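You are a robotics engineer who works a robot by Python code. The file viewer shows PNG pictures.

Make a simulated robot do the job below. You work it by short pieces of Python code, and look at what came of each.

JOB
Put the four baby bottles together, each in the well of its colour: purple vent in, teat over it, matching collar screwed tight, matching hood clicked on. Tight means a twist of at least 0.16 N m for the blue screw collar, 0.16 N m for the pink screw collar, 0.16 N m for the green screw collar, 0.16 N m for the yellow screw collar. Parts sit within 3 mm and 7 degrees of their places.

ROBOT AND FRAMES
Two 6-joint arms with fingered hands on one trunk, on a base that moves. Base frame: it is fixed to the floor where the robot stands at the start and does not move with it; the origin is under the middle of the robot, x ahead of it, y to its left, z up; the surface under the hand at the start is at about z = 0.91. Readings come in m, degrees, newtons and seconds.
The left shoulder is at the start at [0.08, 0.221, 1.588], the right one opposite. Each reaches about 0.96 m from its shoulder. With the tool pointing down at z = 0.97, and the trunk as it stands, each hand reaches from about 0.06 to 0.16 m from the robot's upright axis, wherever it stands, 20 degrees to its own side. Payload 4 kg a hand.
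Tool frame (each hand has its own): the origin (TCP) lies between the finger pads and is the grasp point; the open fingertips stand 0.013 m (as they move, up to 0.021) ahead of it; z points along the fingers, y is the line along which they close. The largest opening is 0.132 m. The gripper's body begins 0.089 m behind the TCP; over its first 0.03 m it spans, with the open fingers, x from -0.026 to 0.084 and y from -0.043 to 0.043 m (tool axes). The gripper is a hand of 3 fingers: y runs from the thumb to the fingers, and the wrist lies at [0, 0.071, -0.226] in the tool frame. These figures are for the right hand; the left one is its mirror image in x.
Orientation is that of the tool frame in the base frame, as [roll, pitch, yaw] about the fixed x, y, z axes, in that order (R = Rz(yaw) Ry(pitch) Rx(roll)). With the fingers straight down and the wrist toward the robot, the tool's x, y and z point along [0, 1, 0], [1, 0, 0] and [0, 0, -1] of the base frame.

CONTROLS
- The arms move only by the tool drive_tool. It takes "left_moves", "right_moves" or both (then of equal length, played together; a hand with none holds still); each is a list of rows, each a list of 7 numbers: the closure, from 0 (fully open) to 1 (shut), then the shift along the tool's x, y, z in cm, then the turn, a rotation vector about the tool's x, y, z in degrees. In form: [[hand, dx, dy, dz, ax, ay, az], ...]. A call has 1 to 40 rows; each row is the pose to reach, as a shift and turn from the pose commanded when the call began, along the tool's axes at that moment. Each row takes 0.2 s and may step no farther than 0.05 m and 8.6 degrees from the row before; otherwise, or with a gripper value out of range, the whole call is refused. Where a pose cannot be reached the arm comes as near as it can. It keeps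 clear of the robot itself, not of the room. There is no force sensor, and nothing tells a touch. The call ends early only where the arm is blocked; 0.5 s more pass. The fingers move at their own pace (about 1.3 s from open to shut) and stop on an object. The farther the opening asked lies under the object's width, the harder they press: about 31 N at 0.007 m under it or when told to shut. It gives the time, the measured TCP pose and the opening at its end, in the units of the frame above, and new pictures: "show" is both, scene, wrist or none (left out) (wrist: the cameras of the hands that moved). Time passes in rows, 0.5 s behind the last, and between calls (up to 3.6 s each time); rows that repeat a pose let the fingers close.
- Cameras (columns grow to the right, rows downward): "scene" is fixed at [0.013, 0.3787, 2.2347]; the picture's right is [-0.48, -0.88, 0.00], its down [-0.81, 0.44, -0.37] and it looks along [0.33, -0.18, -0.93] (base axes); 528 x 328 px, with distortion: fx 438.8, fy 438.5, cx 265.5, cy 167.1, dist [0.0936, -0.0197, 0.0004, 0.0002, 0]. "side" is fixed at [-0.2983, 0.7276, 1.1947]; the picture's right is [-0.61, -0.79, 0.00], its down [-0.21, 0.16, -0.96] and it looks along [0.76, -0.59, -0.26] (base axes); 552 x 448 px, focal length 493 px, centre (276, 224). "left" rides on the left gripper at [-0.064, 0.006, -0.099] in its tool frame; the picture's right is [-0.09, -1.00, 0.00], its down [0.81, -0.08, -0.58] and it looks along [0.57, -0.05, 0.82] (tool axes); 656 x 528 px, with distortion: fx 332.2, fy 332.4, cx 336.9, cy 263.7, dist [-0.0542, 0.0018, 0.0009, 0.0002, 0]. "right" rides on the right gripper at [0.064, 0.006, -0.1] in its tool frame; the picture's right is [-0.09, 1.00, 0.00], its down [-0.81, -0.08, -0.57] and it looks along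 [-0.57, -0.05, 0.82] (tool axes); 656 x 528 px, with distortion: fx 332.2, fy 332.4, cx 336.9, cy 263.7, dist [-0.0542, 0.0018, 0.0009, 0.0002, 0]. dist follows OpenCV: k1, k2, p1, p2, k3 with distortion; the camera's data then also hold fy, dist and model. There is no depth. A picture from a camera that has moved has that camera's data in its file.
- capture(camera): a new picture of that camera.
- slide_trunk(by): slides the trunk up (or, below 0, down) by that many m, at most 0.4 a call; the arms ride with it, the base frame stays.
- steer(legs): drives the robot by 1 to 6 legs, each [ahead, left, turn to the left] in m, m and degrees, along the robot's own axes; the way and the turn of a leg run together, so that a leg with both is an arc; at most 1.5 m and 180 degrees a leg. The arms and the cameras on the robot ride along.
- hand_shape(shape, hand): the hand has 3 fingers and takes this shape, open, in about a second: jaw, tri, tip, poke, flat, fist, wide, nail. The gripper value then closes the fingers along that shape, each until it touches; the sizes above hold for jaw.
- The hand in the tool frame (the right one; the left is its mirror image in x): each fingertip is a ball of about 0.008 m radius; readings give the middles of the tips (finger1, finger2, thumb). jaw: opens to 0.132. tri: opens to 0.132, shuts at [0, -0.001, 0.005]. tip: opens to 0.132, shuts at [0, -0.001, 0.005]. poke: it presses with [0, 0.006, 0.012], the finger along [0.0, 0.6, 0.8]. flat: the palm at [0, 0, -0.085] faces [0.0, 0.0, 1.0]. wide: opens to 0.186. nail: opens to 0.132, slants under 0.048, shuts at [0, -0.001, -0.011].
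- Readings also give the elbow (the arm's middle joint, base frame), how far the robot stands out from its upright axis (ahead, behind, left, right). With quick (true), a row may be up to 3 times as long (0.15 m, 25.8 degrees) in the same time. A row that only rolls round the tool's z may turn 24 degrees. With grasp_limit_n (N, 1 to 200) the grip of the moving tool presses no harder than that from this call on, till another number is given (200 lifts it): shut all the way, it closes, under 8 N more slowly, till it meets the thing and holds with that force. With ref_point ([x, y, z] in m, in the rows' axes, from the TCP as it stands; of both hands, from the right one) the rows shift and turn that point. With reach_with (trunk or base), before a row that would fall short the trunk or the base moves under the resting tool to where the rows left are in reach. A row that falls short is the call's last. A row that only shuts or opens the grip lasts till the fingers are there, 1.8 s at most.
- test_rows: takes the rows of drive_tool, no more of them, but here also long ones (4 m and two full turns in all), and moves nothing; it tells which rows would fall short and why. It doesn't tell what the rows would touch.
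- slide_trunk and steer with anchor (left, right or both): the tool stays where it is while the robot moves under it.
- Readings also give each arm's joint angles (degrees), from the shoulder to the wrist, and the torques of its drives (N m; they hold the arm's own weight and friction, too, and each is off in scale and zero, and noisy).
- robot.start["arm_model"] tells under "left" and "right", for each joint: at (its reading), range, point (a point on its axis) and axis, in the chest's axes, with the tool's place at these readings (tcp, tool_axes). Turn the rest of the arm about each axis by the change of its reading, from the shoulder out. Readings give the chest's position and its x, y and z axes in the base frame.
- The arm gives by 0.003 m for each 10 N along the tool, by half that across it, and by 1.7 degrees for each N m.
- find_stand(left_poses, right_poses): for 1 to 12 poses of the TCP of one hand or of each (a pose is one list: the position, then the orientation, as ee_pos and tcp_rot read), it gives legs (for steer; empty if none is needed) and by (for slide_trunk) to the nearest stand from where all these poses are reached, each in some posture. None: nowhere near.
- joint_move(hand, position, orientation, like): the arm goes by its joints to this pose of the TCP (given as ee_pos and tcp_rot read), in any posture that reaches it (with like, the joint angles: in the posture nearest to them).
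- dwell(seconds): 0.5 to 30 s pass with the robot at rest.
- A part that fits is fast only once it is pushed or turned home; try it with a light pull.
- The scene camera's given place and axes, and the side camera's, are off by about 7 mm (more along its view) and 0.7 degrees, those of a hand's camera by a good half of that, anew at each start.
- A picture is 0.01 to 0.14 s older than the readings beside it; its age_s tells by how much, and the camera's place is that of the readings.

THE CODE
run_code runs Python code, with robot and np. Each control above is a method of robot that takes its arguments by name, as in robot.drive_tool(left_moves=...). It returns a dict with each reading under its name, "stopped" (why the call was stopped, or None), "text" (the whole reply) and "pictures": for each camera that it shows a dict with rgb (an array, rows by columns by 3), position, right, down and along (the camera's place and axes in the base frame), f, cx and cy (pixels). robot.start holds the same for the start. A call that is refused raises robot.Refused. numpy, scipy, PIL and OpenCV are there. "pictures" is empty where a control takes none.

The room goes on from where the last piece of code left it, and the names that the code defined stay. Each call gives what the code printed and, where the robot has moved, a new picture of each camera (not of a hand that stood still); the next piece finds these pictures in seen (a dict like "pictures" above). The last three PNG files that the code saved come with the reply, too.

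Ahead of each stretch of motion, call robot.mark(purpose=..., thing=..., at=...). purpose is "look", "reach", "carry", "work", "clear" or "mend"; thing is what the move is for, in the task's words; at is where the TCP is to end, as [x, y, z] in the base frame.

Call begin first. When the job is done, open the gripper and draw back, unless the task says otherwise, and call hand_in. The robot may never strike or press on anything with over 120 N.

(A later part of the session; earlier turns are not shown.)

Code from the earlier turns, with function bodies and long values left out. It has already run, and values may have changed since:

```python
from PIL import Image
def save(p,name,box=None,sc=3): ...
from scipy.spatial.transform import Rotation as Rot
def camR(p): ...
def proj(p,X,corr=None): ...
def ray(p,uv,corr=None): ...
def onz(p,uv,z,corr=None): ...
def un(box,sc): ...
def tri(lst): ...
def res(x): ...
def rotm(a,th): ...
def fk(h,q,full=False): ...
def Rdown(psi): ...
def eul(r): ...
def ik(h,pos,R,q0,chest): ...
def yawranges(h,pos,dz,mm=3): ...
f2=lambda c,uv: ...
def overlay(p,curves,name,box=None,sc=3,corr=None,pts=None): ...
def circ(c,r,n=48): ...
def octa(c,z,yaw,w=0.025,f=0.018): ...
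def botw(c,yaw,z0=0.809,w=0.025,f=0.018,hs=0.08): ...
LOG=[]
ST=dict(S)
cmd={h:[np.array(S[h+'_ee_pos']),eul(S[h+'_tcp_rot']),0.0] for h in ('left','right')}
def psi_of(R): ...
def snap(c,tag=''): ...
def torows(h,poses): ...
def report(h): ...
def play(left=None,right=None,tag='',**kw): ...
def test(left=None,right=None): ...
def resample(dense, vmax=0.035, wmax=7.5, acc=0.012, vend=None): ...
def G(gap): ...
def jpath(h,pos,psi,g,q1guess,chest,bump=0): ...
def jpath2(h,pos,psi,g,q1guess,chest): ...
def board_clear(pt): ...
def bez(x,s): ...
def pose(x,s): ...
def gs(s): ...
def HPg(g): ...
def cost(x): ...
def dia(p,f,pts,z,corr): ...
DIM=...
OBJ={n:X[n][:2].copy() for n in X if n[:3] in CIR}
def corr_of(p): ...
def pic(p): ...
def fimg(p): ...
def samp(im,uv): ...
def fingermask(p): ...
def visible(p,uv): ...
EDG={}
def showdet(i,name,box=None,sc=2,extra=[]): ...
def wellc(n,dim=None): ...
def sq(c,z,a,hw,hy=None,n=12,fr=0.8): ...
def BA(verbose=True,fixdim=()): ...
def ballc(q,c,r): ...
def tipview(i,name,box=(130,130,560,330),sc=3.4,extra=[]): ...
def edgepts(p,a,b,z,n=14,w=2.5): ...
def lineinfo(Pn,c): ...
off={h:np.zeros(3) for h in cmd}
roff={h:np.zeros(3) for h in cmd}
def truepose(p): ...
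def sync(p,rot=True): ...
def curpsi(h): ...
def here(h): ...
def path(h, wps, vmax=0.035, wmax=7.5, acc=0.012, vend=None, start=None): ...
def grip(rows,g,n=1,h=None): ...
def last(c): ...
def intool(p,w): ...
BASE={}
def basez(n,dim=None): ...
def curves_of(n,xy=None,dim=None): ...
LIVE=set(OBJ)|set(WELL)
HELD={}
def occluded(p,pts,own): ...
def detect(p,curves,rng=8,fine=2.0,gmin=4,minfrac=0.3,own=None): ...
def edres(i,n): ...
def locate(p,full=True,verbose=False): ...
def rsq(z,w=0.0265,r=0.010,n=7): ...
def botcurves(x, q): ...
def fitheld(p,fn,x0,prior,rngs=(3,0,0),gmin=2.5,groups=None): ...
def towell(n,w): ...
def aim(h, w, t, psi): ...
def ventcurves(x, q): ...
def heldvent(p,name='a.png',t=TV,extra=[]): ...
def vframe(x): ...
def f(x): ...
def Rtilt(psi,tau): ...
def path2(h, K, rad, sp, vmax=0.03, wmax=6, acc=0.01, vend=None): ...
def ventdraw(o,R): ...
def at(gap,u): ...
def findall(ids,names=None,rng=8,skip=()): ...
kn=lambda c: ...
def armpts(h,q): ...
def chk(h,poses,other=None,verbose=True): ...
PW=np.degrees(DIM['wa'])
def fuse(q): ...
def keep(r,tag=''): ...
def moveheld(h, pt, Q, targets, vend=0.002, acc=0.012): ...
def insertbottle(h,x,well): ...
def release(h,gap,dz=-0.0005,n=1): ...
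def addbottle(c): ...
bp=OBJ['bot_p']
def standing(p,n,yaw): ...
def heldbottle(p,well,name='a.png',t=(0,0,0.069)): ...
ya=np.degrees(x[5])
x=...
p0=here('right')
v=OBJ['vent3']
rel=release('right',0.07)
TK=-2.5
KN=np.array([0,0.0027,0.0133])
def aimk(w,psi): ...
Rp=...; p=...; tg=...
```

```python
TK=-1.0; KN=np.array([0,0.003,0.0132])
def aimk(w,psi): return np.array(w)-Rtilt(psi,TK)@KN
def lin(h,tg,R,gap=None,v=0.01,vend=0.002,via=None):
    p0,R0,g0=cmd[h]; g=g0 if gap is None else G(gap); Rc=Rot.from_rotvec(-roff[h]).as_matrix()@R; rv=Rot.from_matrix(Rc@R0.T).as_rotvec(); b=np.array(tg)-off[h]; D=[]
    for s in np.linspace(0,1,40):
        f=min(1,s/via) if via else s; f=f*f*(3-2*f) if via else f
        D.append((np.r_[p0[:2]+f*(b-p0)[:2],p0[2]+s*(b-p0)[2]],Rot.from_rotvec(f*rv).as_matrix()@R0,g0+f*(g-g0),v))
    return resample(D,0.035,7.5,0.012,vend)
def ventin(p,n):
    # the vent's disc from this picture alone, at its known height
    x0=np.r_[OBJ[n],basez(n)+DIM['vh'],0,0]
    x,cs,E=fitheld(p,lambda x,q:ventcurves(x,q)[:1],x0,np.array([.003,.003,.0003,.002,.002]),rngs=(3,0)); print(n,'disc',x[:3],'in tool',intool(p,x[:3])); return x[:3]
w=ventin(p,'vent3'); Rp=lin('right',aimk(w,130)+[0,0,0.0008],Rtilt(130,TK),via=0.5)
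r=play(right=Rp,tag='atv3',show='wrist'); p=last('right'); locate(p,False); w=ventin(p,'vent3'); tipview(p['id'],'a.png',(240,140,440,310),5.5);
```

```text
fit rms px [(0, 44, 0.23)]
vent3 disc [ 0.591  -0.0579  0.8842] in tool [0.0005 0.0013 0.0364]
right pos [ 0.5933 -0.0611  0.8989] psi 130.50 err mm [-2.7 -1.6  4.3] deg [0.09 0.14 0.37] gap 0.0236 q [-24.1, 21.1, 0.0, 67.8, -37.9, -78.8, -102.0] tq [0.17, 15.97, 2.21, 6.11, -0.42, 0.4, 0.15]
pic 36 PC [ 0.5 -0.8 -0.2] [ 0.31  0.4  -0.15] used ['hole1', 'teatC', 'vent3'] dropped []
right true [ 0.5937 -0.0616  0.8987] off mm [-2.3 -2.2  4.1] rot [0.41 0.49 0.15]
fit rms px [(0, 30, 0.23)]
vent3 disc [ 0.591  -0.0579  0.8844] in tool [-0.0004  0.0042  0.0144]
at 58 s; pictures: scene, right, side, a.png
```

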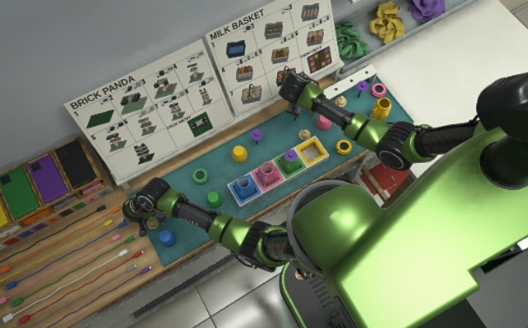

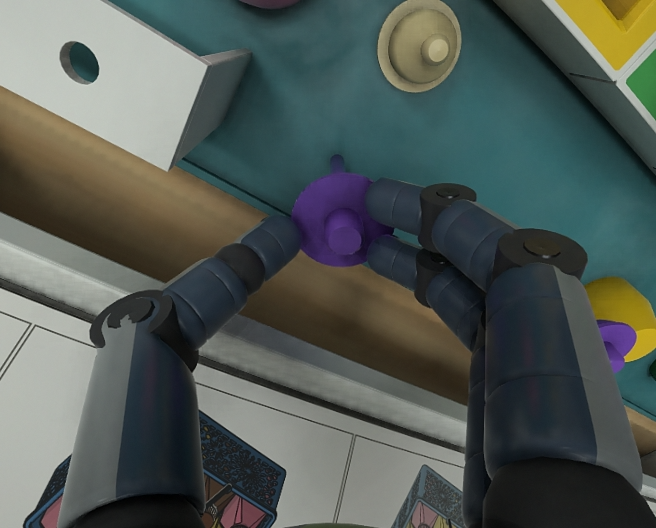

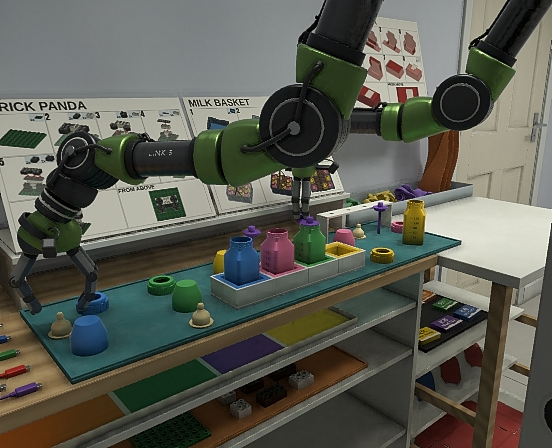

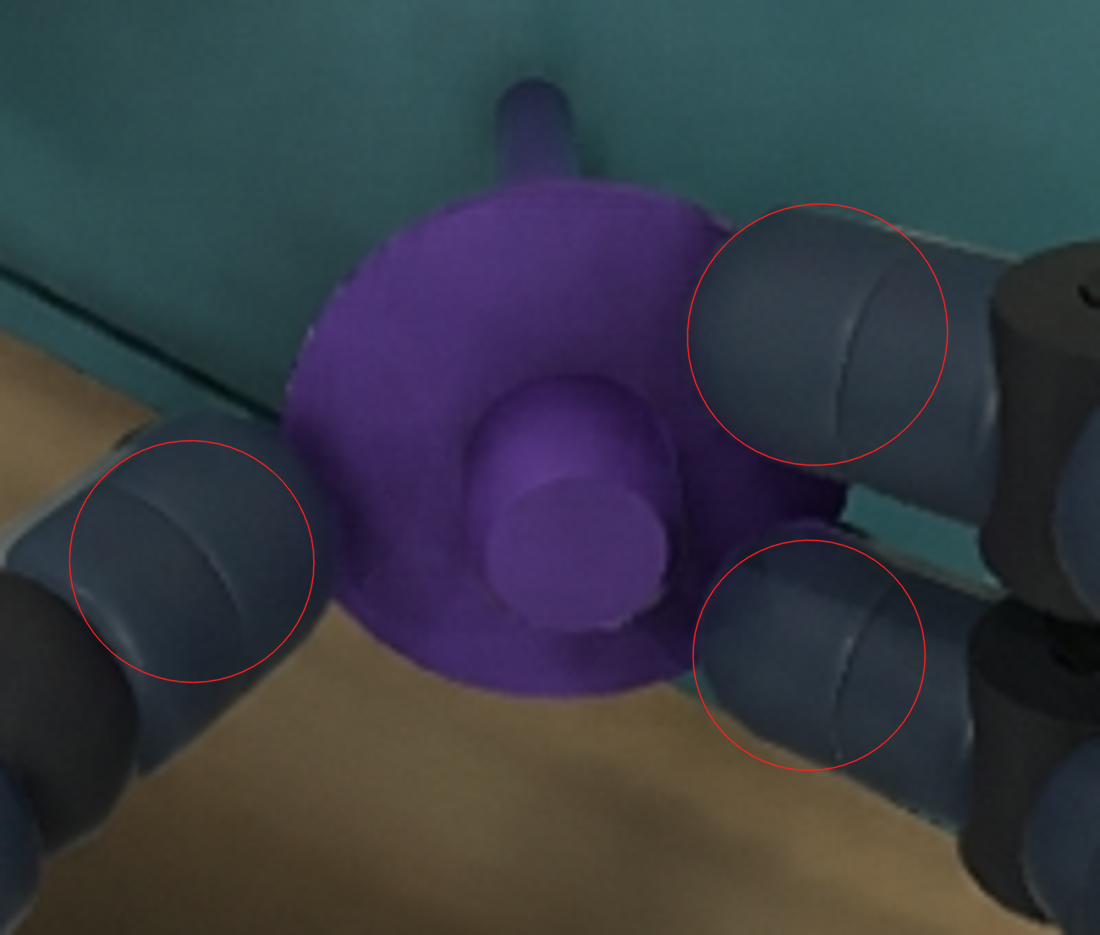

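```python
def ventcheck(p,n,name='a.png'):
    LIVE.discard(n); EDG.pop((p['id'],n),None); locate(p,False); LIVE.add(n)
    x0=np.r_[OBJ[n],basez(n)+DIM['vh'],0,0]
    x,cs,E=fitheld(p,lambda x,q:ventcurves(x,q)[:1],x0,np.array([.003,.003,.0003,.002,.002]),rngs=(4,0)); print('disc off its old place mm',np.round(1e3*(x-x0)[:3],1),'in tool',intool(p,x[:3]))
    c=x0[:3]; overlay(pic(p),curves_of(n)+kn(c)+[circ([c[0],c[1],DIM['Z0']],0.0036)],name,(260,130,420,300),6); return x[:3]
w=ventcheck(p,'vent3')
```

```text
pic 36 PC [ 0.2 -0.9  0.1] [0.5  0.17 0.02] used ['hole1', 'teatC'] dropped []
right true [ 0.5933 -0.0617  0.899 ] off mm [-2.7 -2.2  4.4] rot [0.6  0.26 0.32]
fit rms px [(0, 30, 0.24)]
disc off its old place mm [-0.5 -0.2  0.9] in tool [-0.0003  0.0042  0.0142]
at 58 s; pictures: a.png
```

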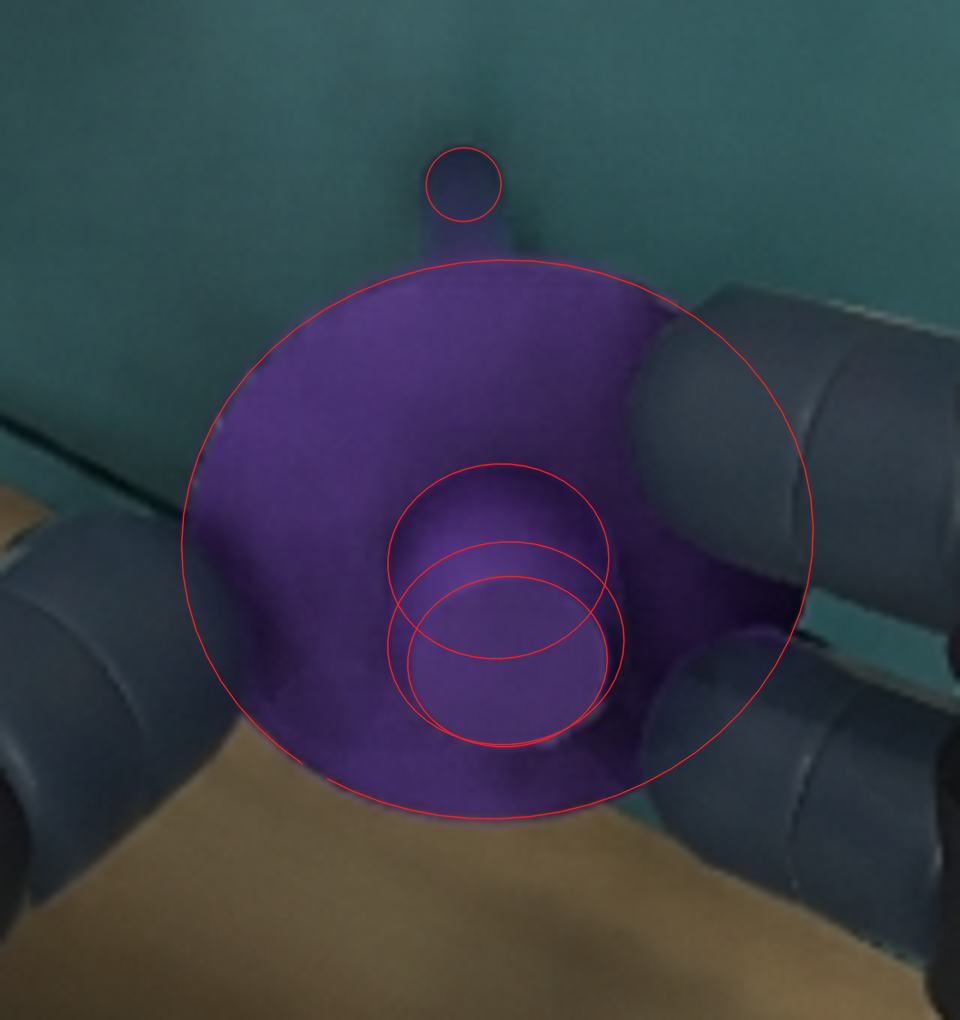

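```python
p=snap('right'); report('right'); w=ventcheck(p,'vent3')
```

```text
right pos [ 0.5933 -0.0611  0.8989] psi 130.50 err mm [-2.7 -1.6  4.3] deg [0.09 0.14 0.37] gap 0.0236 q [-24.1, 21.1, 0.0, 67.8, -37.9, -78.8, -102.0] tq [0.17, 15.97, 2.21, 6.11, -0.42, 0.4, 0.15]
pic 37 PC [ 0.2 -0.9  0.1] [0.49 0.16 0.02] used ['hole1', 'teatC'] dropped []
right true [ 0.5933 -0.0617  0.899 ] off mm [-2.7 -2.2  4.4] rot [0.59 0.26 0.32]
fit rms px [(0, 30, 0.23)]
disc off its old place mm [-0.5 -0.2  0.9] in tool [-0.0003  0.0042  0.0142]
at 58 s; pictures: a.png
```

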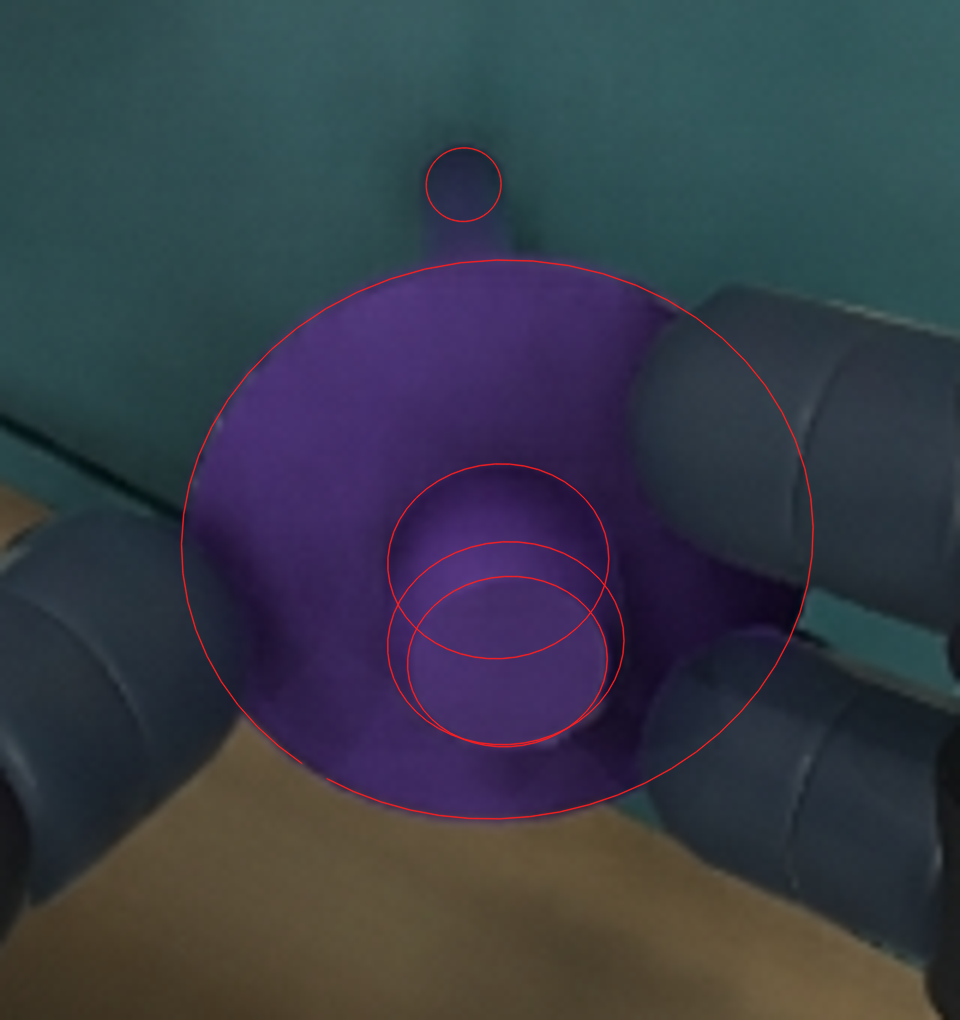

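```python
def nudge(h,d):
    p0,R0,g=cmd[h]; return [(p0+R0@np.array(d),R0,g)]
for k in [k for k in EDG if k[0] in (36,37)]: EDG.pop(k)
Rp=grip(nudge('right',intool(p,w)-KN),1.0,1)
r=play(right=Rp,tag='gripv3',show='wrist',grasp_limit_n=5); print(ST['right_fingertips'])
LIVE.discard('vent3'); HELD['right']=('ven',np.array([0,0.003,0.0885]))
p=last('right'); locate(p,False); x=heldvent(p,t=KN)
```

```text
right pos [ 0.5932 -0.0593  0.9011] psi 130.50 err mm [-2.2 -0.9  7.4] deg [0.16 0.07 0.37] gap 0.0085 q [-24.2, 21.2, 0.0, 67.8, -37.9, -78.9, -101.8] tq [-1.0, 11.94, 1.12, 5.47, -0.08, 0.22, 0.02]
[[0.0116, 0.0093, 0.0046], [-0.0115, 0.0104, 0.0054], [-0.0003, -0.0186, 0.0056]]
pic 38 PC [ 0.5 -0.3 -0.5] [-0.02 -0.02 -0.08] used ['hole1', 'hood_y', 'teatC', 'vent2'] dropped []
right true [ 0.5929 -0.0592  0.8998] off mm [-2.5 -0.8  6.1] rot [0.19 0.04 0.22]
fit rms px [(0, 21, 0.4), (1, 13, 0.32), (2, 8, 0.23), (3, 8, 0.2)]
disc [ 0.5908 -0.0593  0.8879] tilt [-1.54  2.24] in tool [0.0018 0.0011 0.0119]
at 60 s; pictures: scene, right, side, a.png
```

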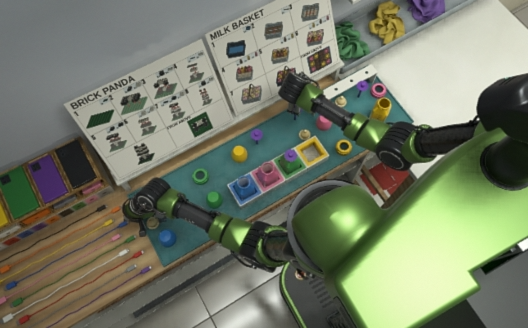

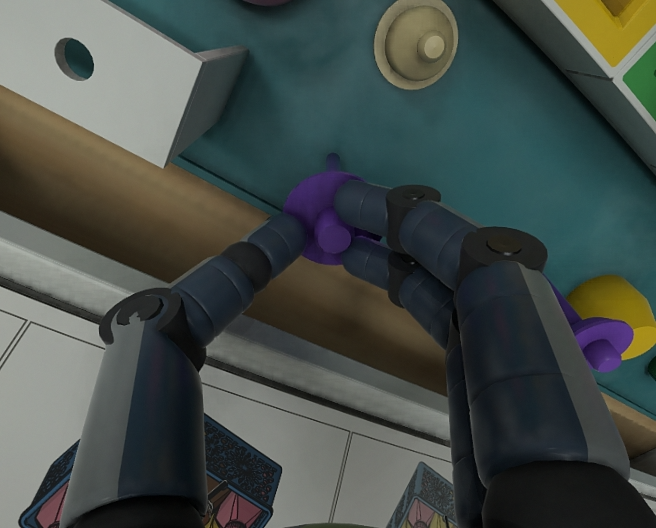

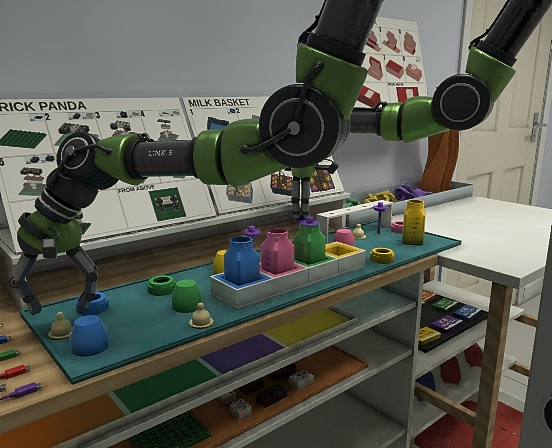

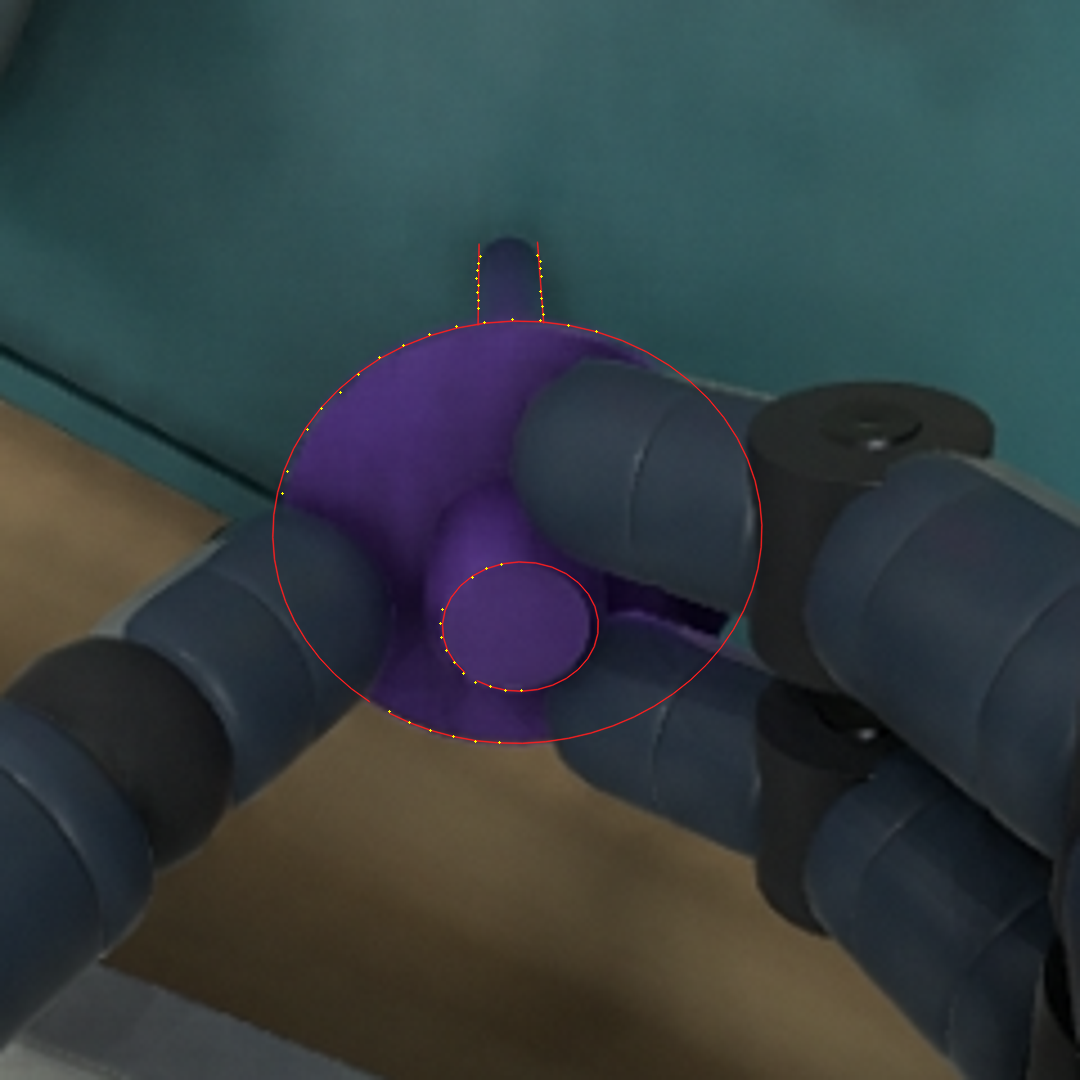

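```python
Rp=nudge('right',[0,0,-0.0008])+grip(nudge('right',[0,0,-0.0016]),1.0,2)
r=play(right=Rp,tag='gripv3b',show='wrist'); print(ST['right_fingertips'])
p=last('right'); locate(p,False); x=heldvent(p,t=KN)
```

```text
right pos [ 0.5921 -0.0586  0.899 ] psi 130.40 err mm [-3.4 -0.2  3.7] deg [ 0.07 -0.14  0.27] gap 0.0095 q [-24.3, 21.0, 0.0, 68.0, -38.1, -78.9, -101.8] tq [-0.53, 13.93, 1.66, 5.65, -0.08, 0.2, 0.1]
[[0.0121, 0.0073, 0.0051], [-0.0118, 0.0089, 0.0045], [0.0001, -0.0167, 0.0038]]
pic 39 PC [ 0.6 -0.8  0.4] [ 0.04  0.07 -0.01] used ['hole1', 'teatC', 'vent2'] dropped []
right true [ 0.5924 -0.06    0.8992] off mm [-3.  -1.6  3.9] rot [ 0.07 -0.04  0.21]
fit rms px [(0, 20, 0.45), (1, 9, 0.45), (2, 10, 0.26), (3, 6, 0.31)]
disc [ 0.5895 -0.0591  0.8879] tilt [-1.67  1.46] in tool [0.0017 0.0023 0.0113]
at 61 s; pictures: scene, side, a.png
```

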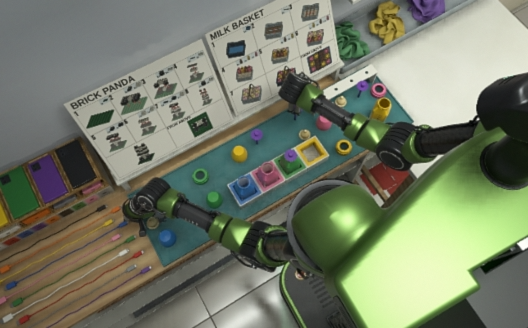

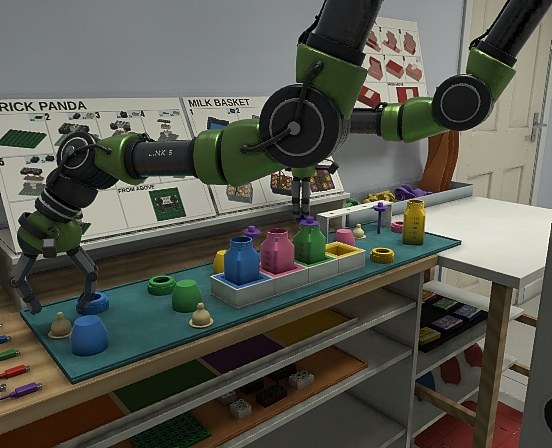

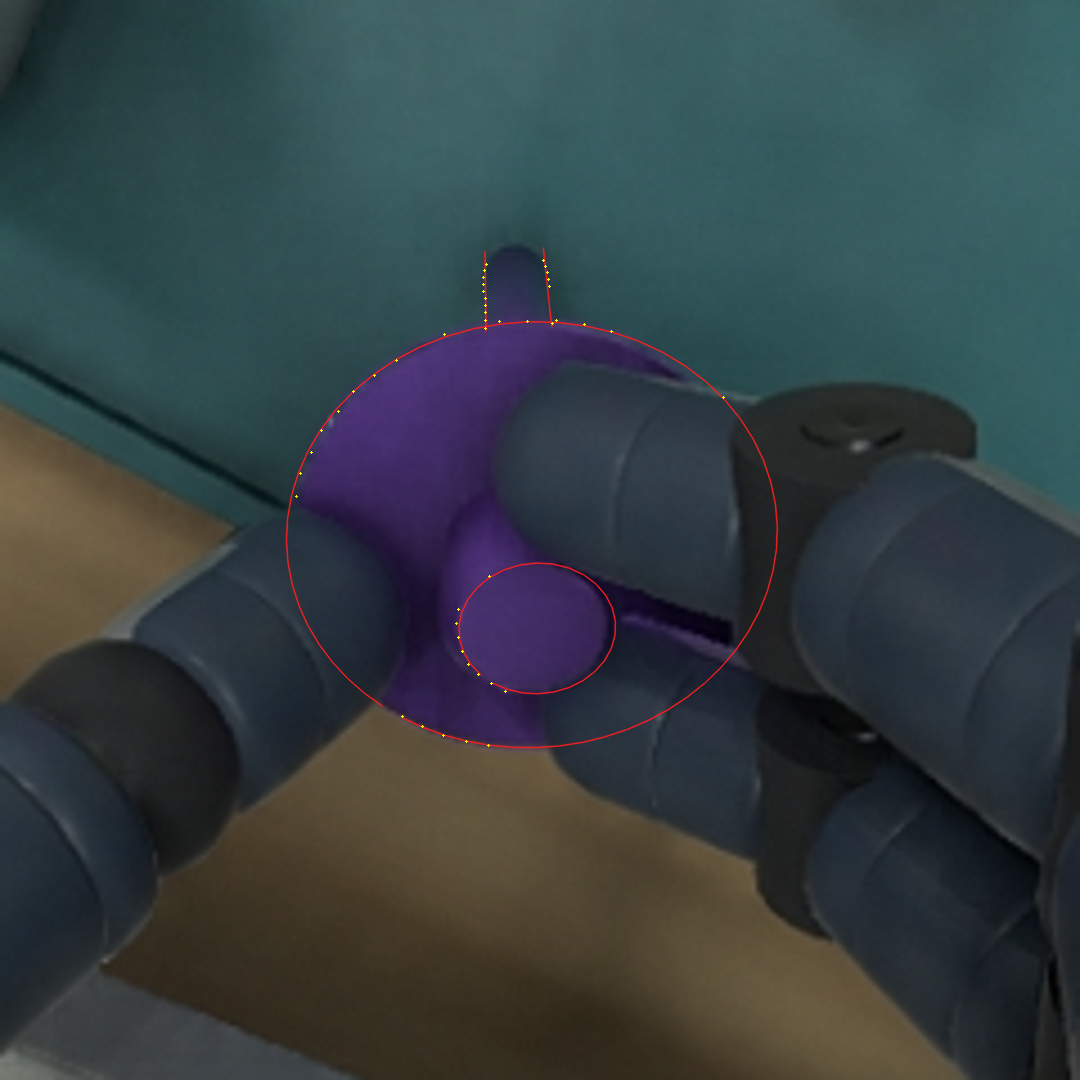

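```python
Rp=nudge('right',[0,0,-0.0008])+grip(nudge('right',[0,0,-0.0015]),1.0,2)
r=play(right=Rp,tag='gripv3c',show='wrist'); print(ST['right_fingertips'])
p=last('right'); locate(p,False); x=heldvent(p,t=KN); save(snap('side'),'b.png',(280,190,330,240),16)
```

```text
right pos [ 0.5919 -0.0587  0.8991] psi 130.20 err mm [-3.6 -0.3  2.3] deg [-0.06  0.01  0.07] gap 0.0094 q [-24.3, 21.0, 0.0, 68.0, -38.0, -79.1, -101.9] tq [-0.61, 16.53, 1.4, 6.86, -0.39, 0.14, 0.05]
[[0.0121, 0.0073, 0.0051], [-0.0118, 0.0089, 0.0045], [0.0001, -0.0167, 0.0038]]
pic 40 PC [ 0.6 -0.5  0.3] [0.03 0.04 0.05] used ['hole1', 'hood_y', 'teatC', 'vent2'] dropped []
right true [ 0.5921 -0.0599  0.8993] off mm [-3.4 -1.5  2.6] rot [0.01 0.1  0.2 ]
fit rms px [(0, 19, 0.44), (1, 9, 0.4), (2, 10, 0.36), (3, 8, 0.27)]
disc [ 0.5891 -0.0591  0.888 ] tilt [-0.83  2.05] in tool [0.0017 0.0024 0.0114]
at 61 s; pictures: scene, side, a.png, b.png
```

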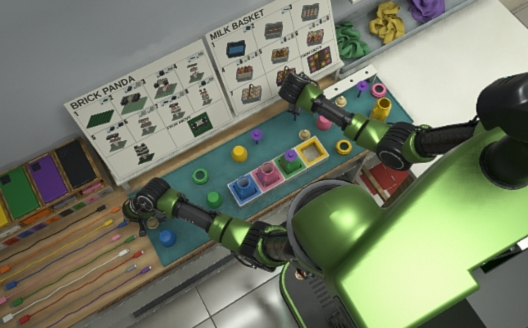

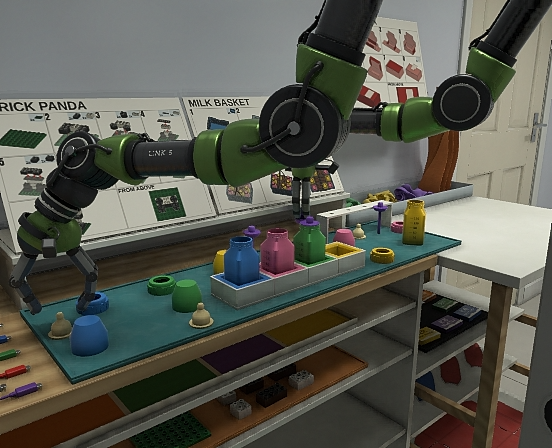

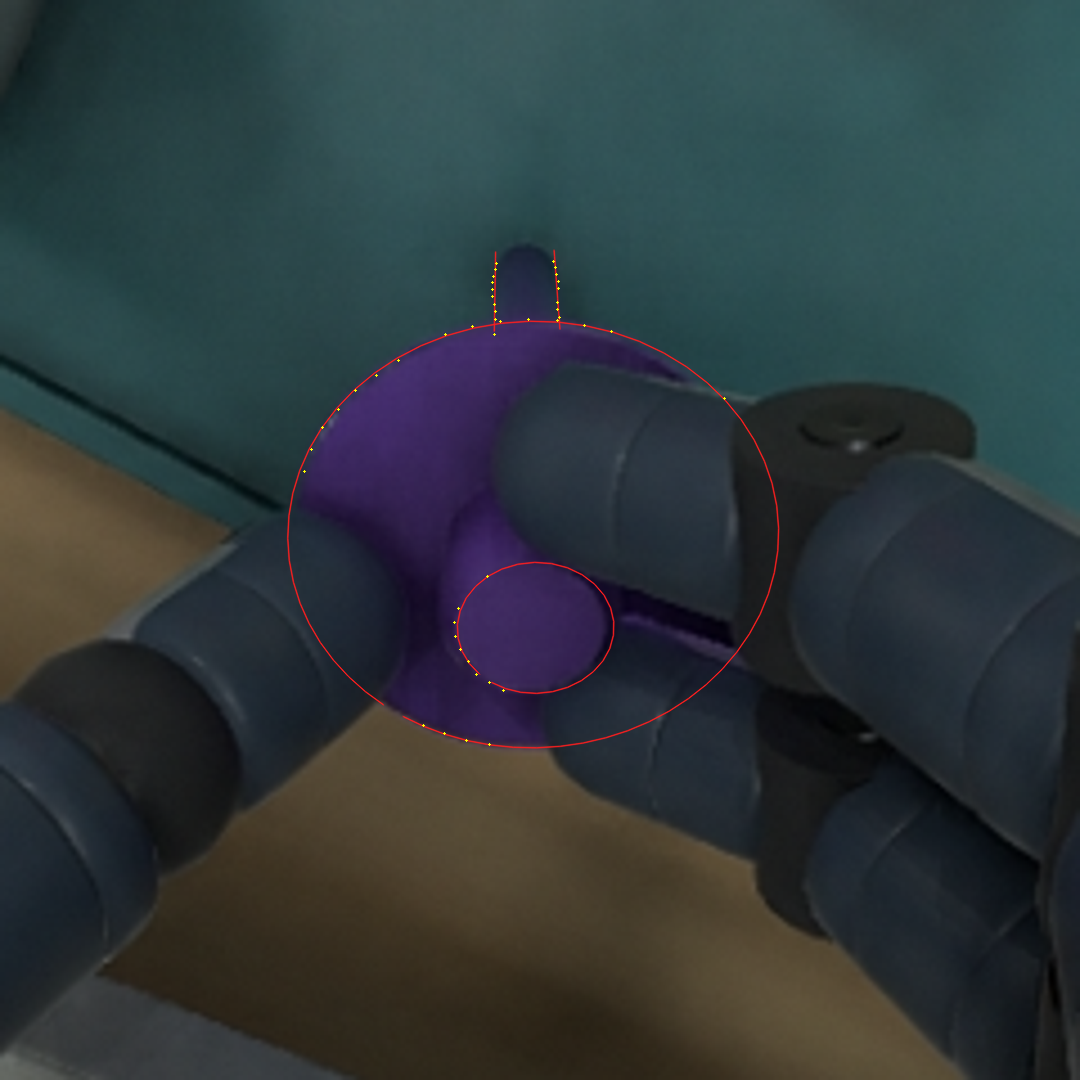

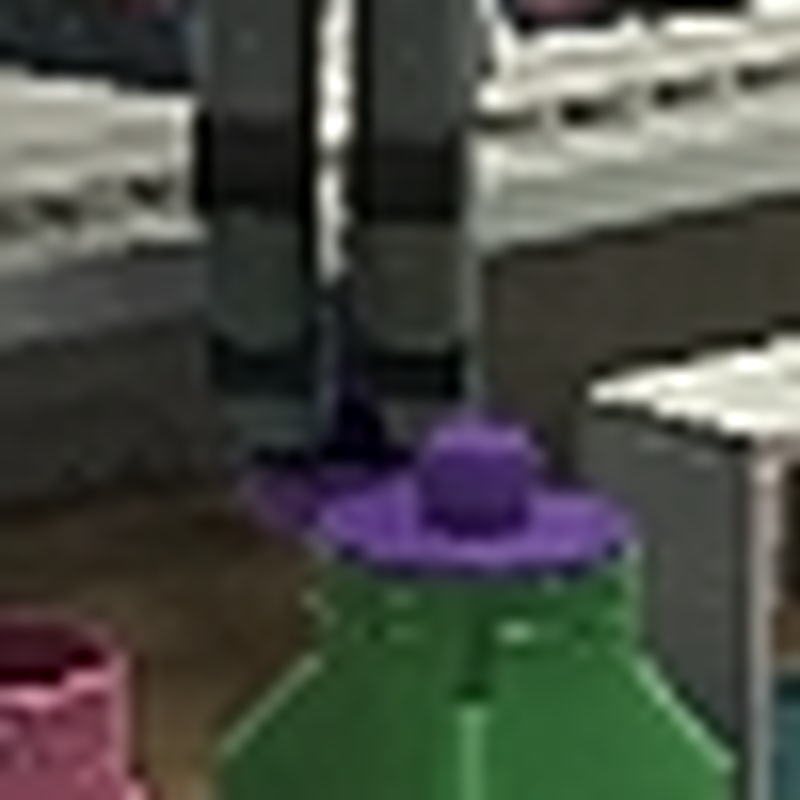

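```python
Rp=nudge('right',[0,0,-0.0015])+grip(nudge('right',[0,0,-0.003]),1.0,1)
r=play(right=Rp,tag='gripv3d',show='wrist'); print(ST['right_fingertips'])
p=snap('right'); locate(p,False)
def br(q,box,sc): 
    im=np.clip((q['rgb']/255.)**0.7*320,0,255).astype(np.uint8); return overlay(dict(pic(q),rgb=im),[circ([*OBJ['vent3'],DIM['Z0']],0.0036)],None,box,sc)
Image.fromarray(np.hstack([br(LOG[40],(270,135,400,290),5.5),br(p,(270,135,400,290),5.5)])).save('a.png')
```

```text
right pos [ 0.5916 -0.0618  0.9014] psi 130.30 err mm [-3.9 -3.3  1.6] deg [0.09 0.14 0.17] gap 0.0094 q [-24.3, 20.9, 0.0, 68.7, -37.9, -79.5, -102.2] tq [-0.15, 17.2, 2.02, 6.77, -0.36, 0.2, 0.06]
[[0.0121, 0.0073, 0.0051], [-0.0118, 0.0089, 0.0045], [0.0001, -0.0167, 0.0038]]
pic 43 PC [-0.3  1.3 -0.2] [ 0.01  0.07 -0.02] used ['hole1', 'hood_y', 'teatC'] dropped ['vent2']
right true [ 0.5916 -0.0602  0.9019] off mm [-3.9 -1.7  2.1] rot [0.06 0.19 0.16]
at 62 s; pictures: scene, side, a.png
```

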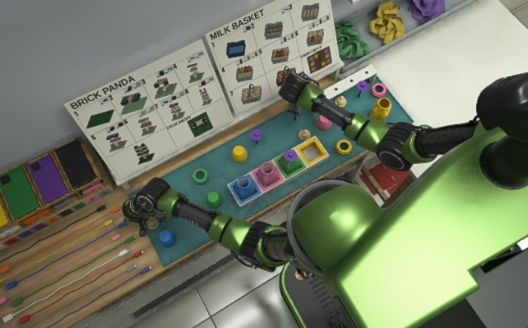

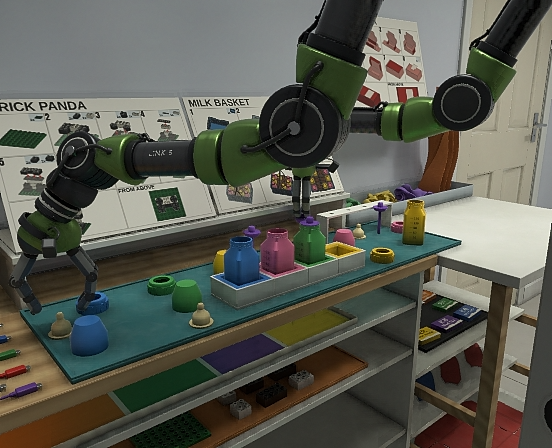

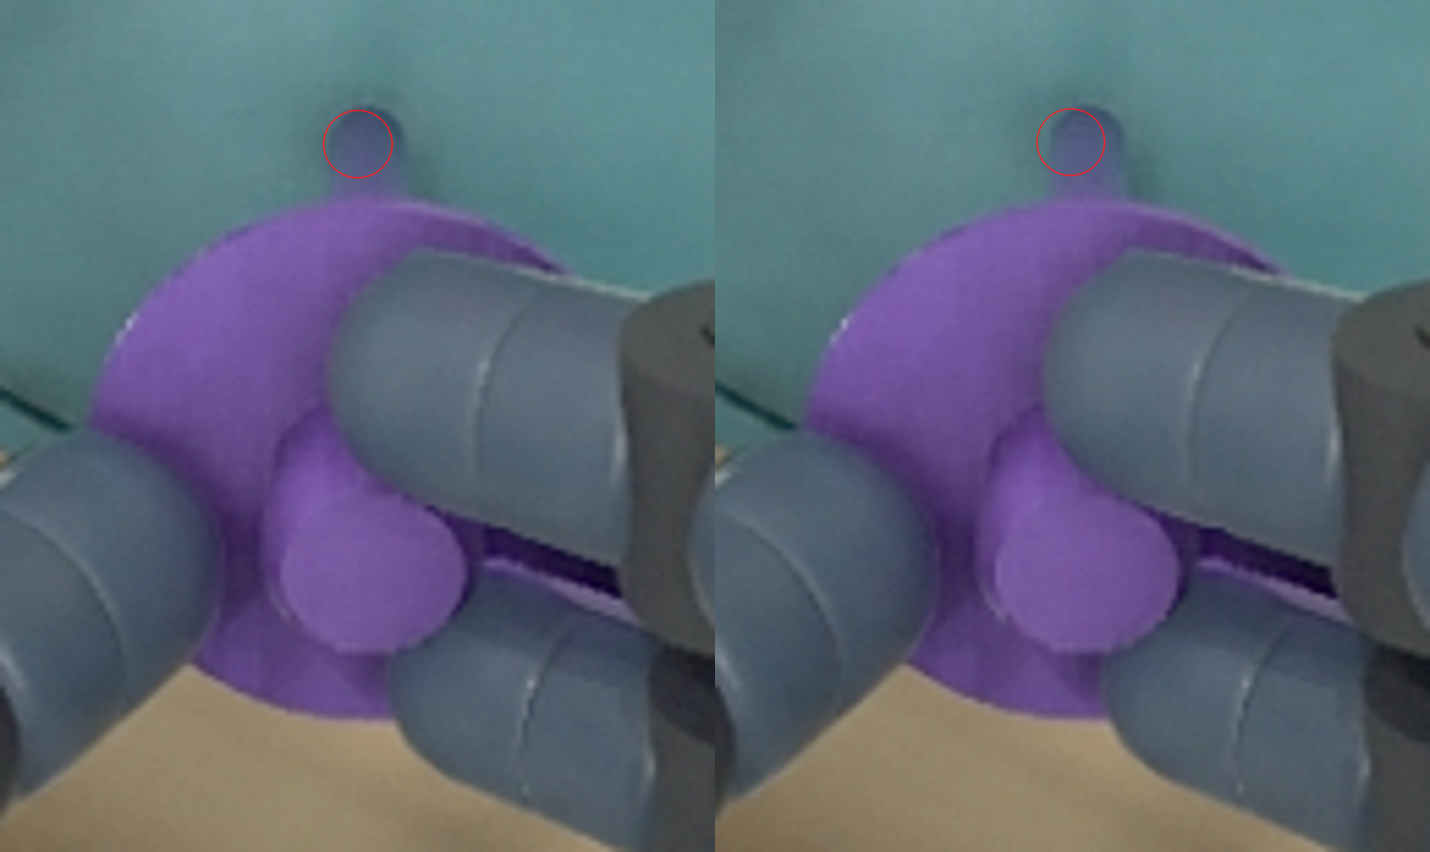

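```python
p0=here('right'); ZM=basez('bot@p')+DIM['bh']; print(ZM); c=OBJ['bot@p']; tg=aimk([*c,ZM+0.075+0.010],150)
Rp=path2('right',[[*p0,130,TK,1],[p0[0],p0[1],0.985,131,TK,1],[tg[0]+0.03,tg[1]-0.04,tg[2]+0.018,147,TK,1],[*tg,150,TK,1]],[0,.04,.03,0],[0,.025,.035,.02],vmax=0.035,acc=0.008)
if chk('right',Rp):
    robot.mark(purpose='carry',thing='purple vent to the pink bottle',at=[tg[0],tg[1],ZM+0.015])
    r=play(right=Rp,tag='v3over',show='wrist'); p=last('right'); locate(p); x=heldvent(p,t=KN,extra=curves_of('bot@p')); print(OBJ['bot@p'],basez('bot@p')+DIM['bh'],x[:3]+vframe(x)@[0,0,-.075],ST['right_fingertips'])
```

```text
0.9231512382349909
right 14 rows; joint margin 14 at 10 arm gap 0.114 q end [ -52.   20.    0.   90.  -39. -100. -108.]
right pos [0.4404 0.1391 1.0218] psi 150.10 err mm [-2.2 -2.2  2.6] deg [ 0.04 -0.28 -0.03] gap 0.0001 q [-52.7, 19.1, 0.0, 91.4, -39.8, -100.9, -108.5] tq [-0.92, 14.86, 2.14, 6.8, -0.28, 0.18, 0.06]
pic 44 PC [0.3 0.6 0.1] [ 0.02 -0.03 -0.04] used ['bot@p', 'col_b', 'hood_y', 'vent2', 'vent@g'] dropped []
right true [0.4403 0.1395 1.0219] off mm [-2.3 -1.8  2.7] rot [ 0.03 -0.3  -0.03]
fit rms px [(2, 3, 0.22), (3, 6, 0.15)]
disc [0.4374 0.142  1.0088] tilt [ 0.03 -2.52] in tool [-0.0007  0.0035  0.0132]
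[0.4364 0.1412] 0.9232158327786324 [0.4407 0.142  0.9339] [[0.0116, 0.0026, 0.0052], [-0.0118, 0.0021, 0.0054], [0.0002, -0.0059, 0.0023]]
at 66 s; pictures: scene, right, side, a.png
```

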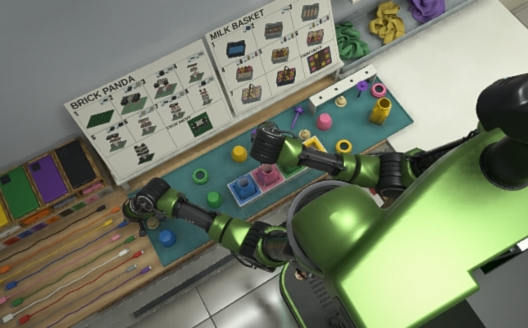

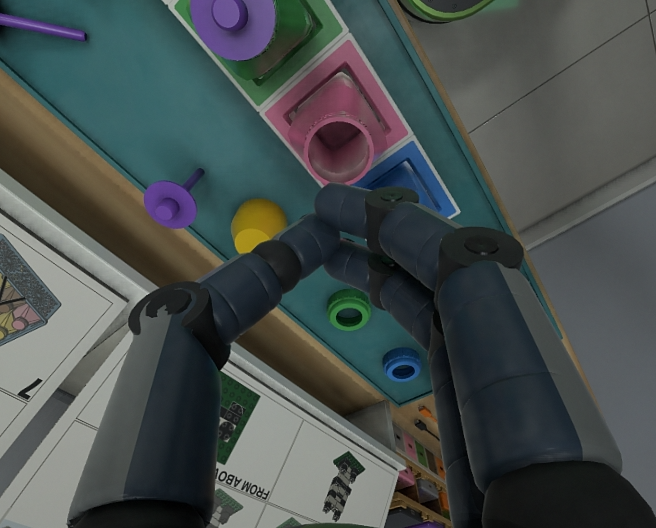

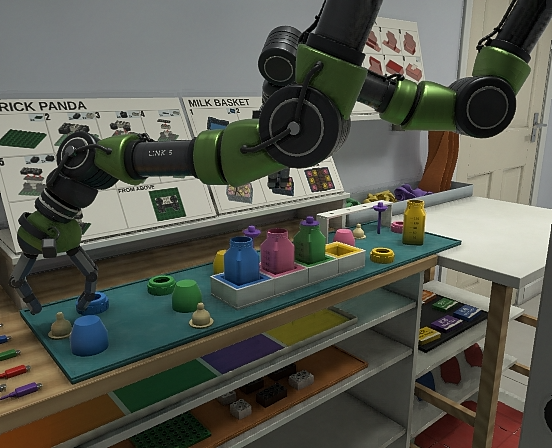

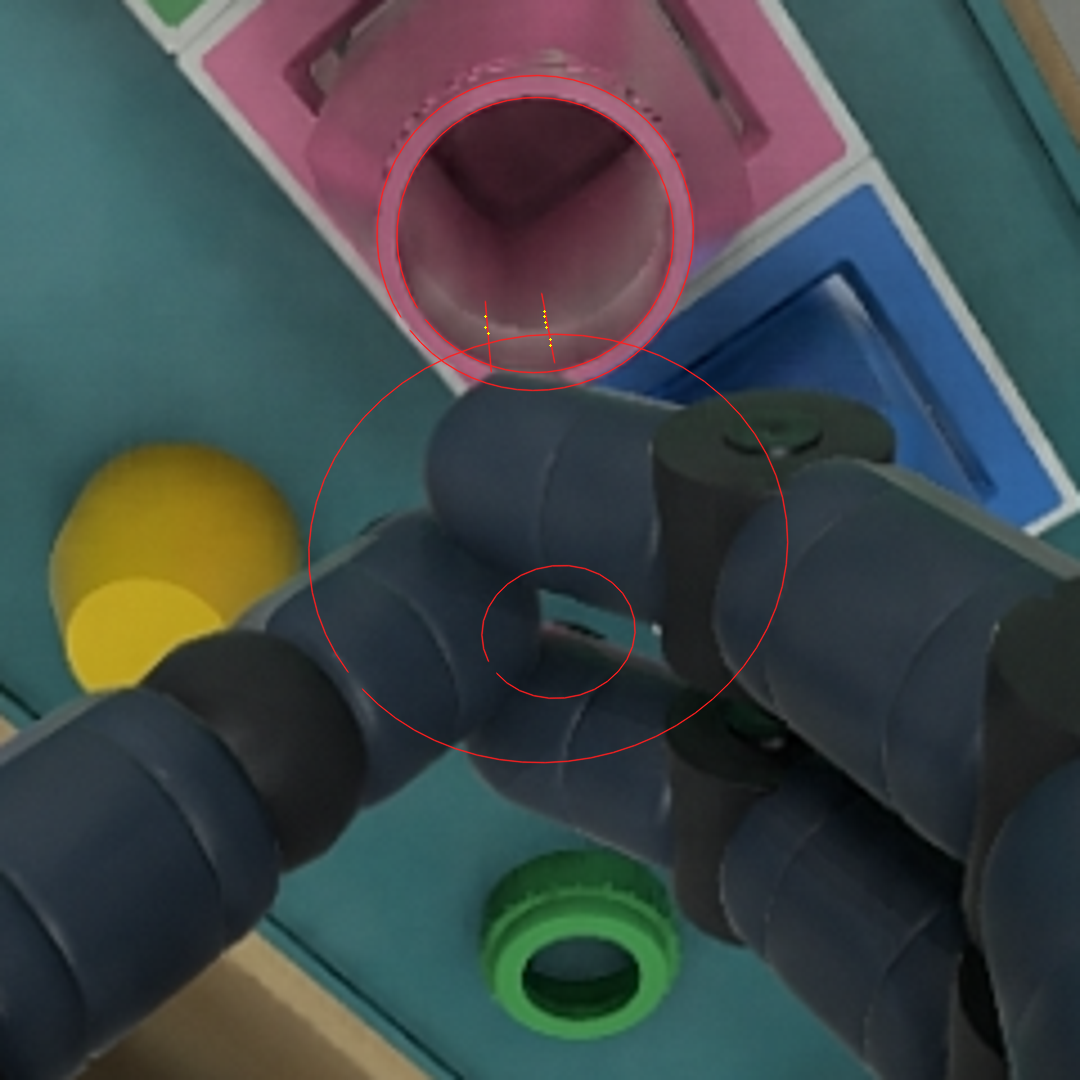

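```python
HELD.pop('right'); psn=snap('scene'); 
overlay(pic(psn),sum([curves_of(n) for n in ('teatC','vent2','hood_p','teatD','vent4')],[]),'a.png',(240,80,380,170),9)
save(p,'b.png',(0,0,200,130),6)
```

```text
at 66 s; pictures: a.png, b.png
```

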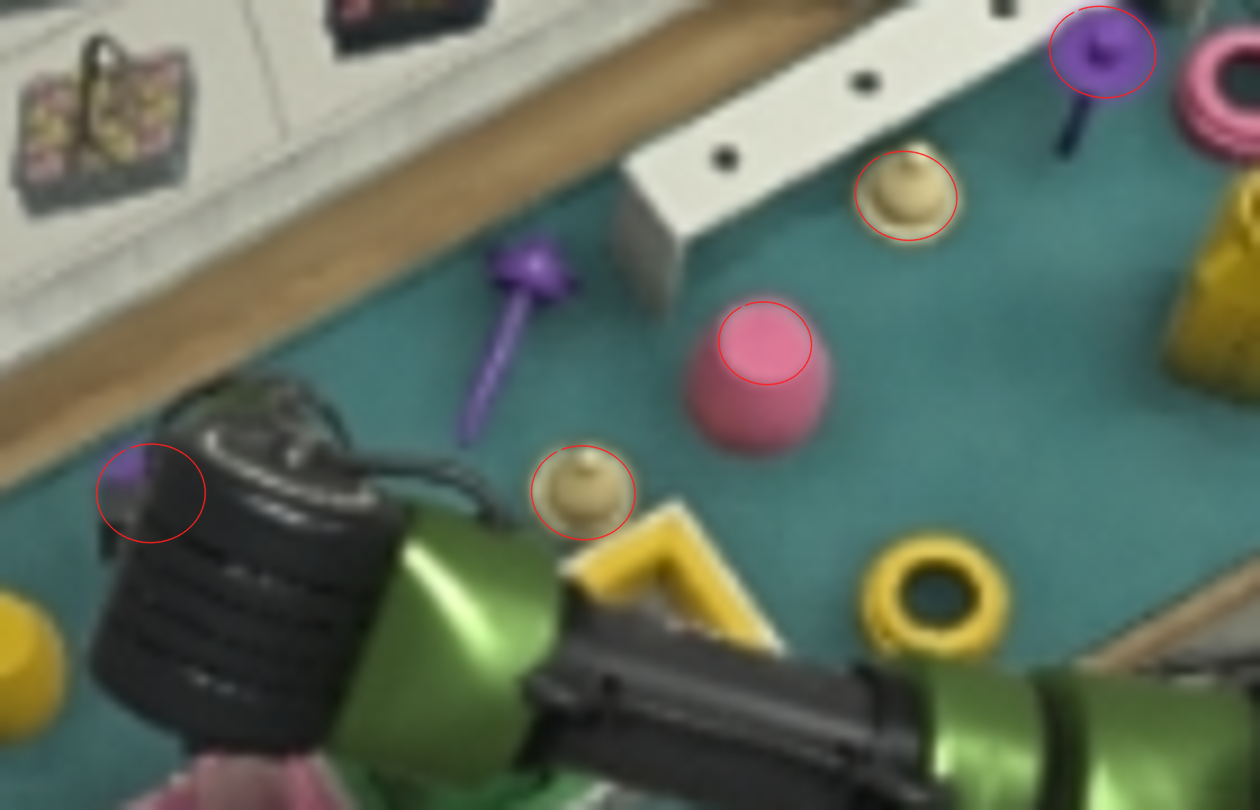

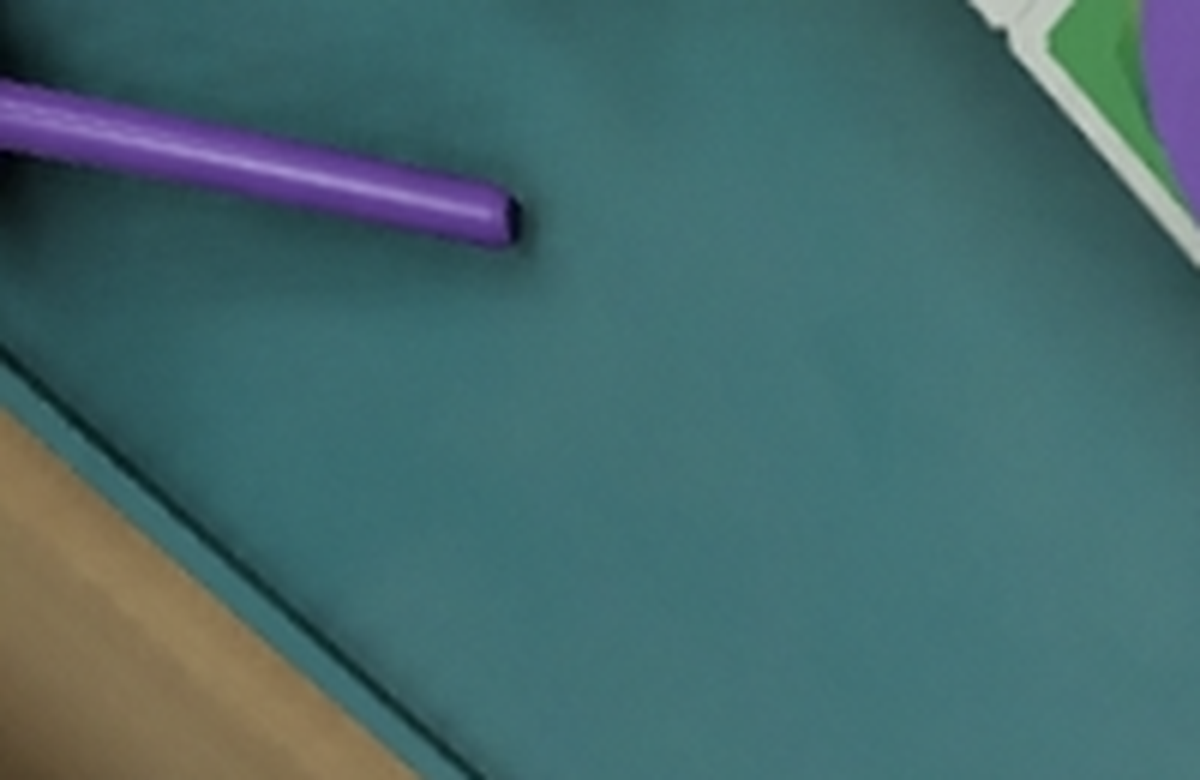

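```python
Z0=DIM['Z0']; s9=un((240,80),9); b6=un((0,0),6)
tip=onz(pic(p),[b6(513,220)],Z0+0.0036)[0]; print('tip',tip,onz(pic(psn),[s9(467,440)],Z0+.0036))
mid=onz(pic(p),[b6(0,116)],Z0+0.0036+0.22*0.055)[0]; print(mid,np.linalg.norm(mid-tip))
print('head',onz(pic(psn),[s9(533,272)],Z0+.02))
d=(mid-tip); d/=np.linalg.norm(d); head=tip+0.075*d; print(head,np.degrees(np.arctan2(-d[1],-d[0])))
# shelf's front edge: lines in pictures 33 and 26 / 22
def plane(q,a,b):
    t,v=ray(pic(q),[a,b]); n=np.cross(v[0],v[1]); n/=np.linalg.norm(n); return n,n@t
save(LOG[36],'a.png',(0,150,330,420),4); save(LOG[26],'b.png',(330,0,560,440),3)
```

```text
tip [ 0.5623 -0.0255  0.8126] [[ 0.5629 -0.0286  0.8126]]
[ 0.5991 -0.0712  0.8247] 0.05996899930484454
head [[ 0.608  -0.0844  0.829 ]]
[ 0.6083 -0.0827  0.8277] 128.8205841271144
at 66 s; pictures: a.png, b.png
```

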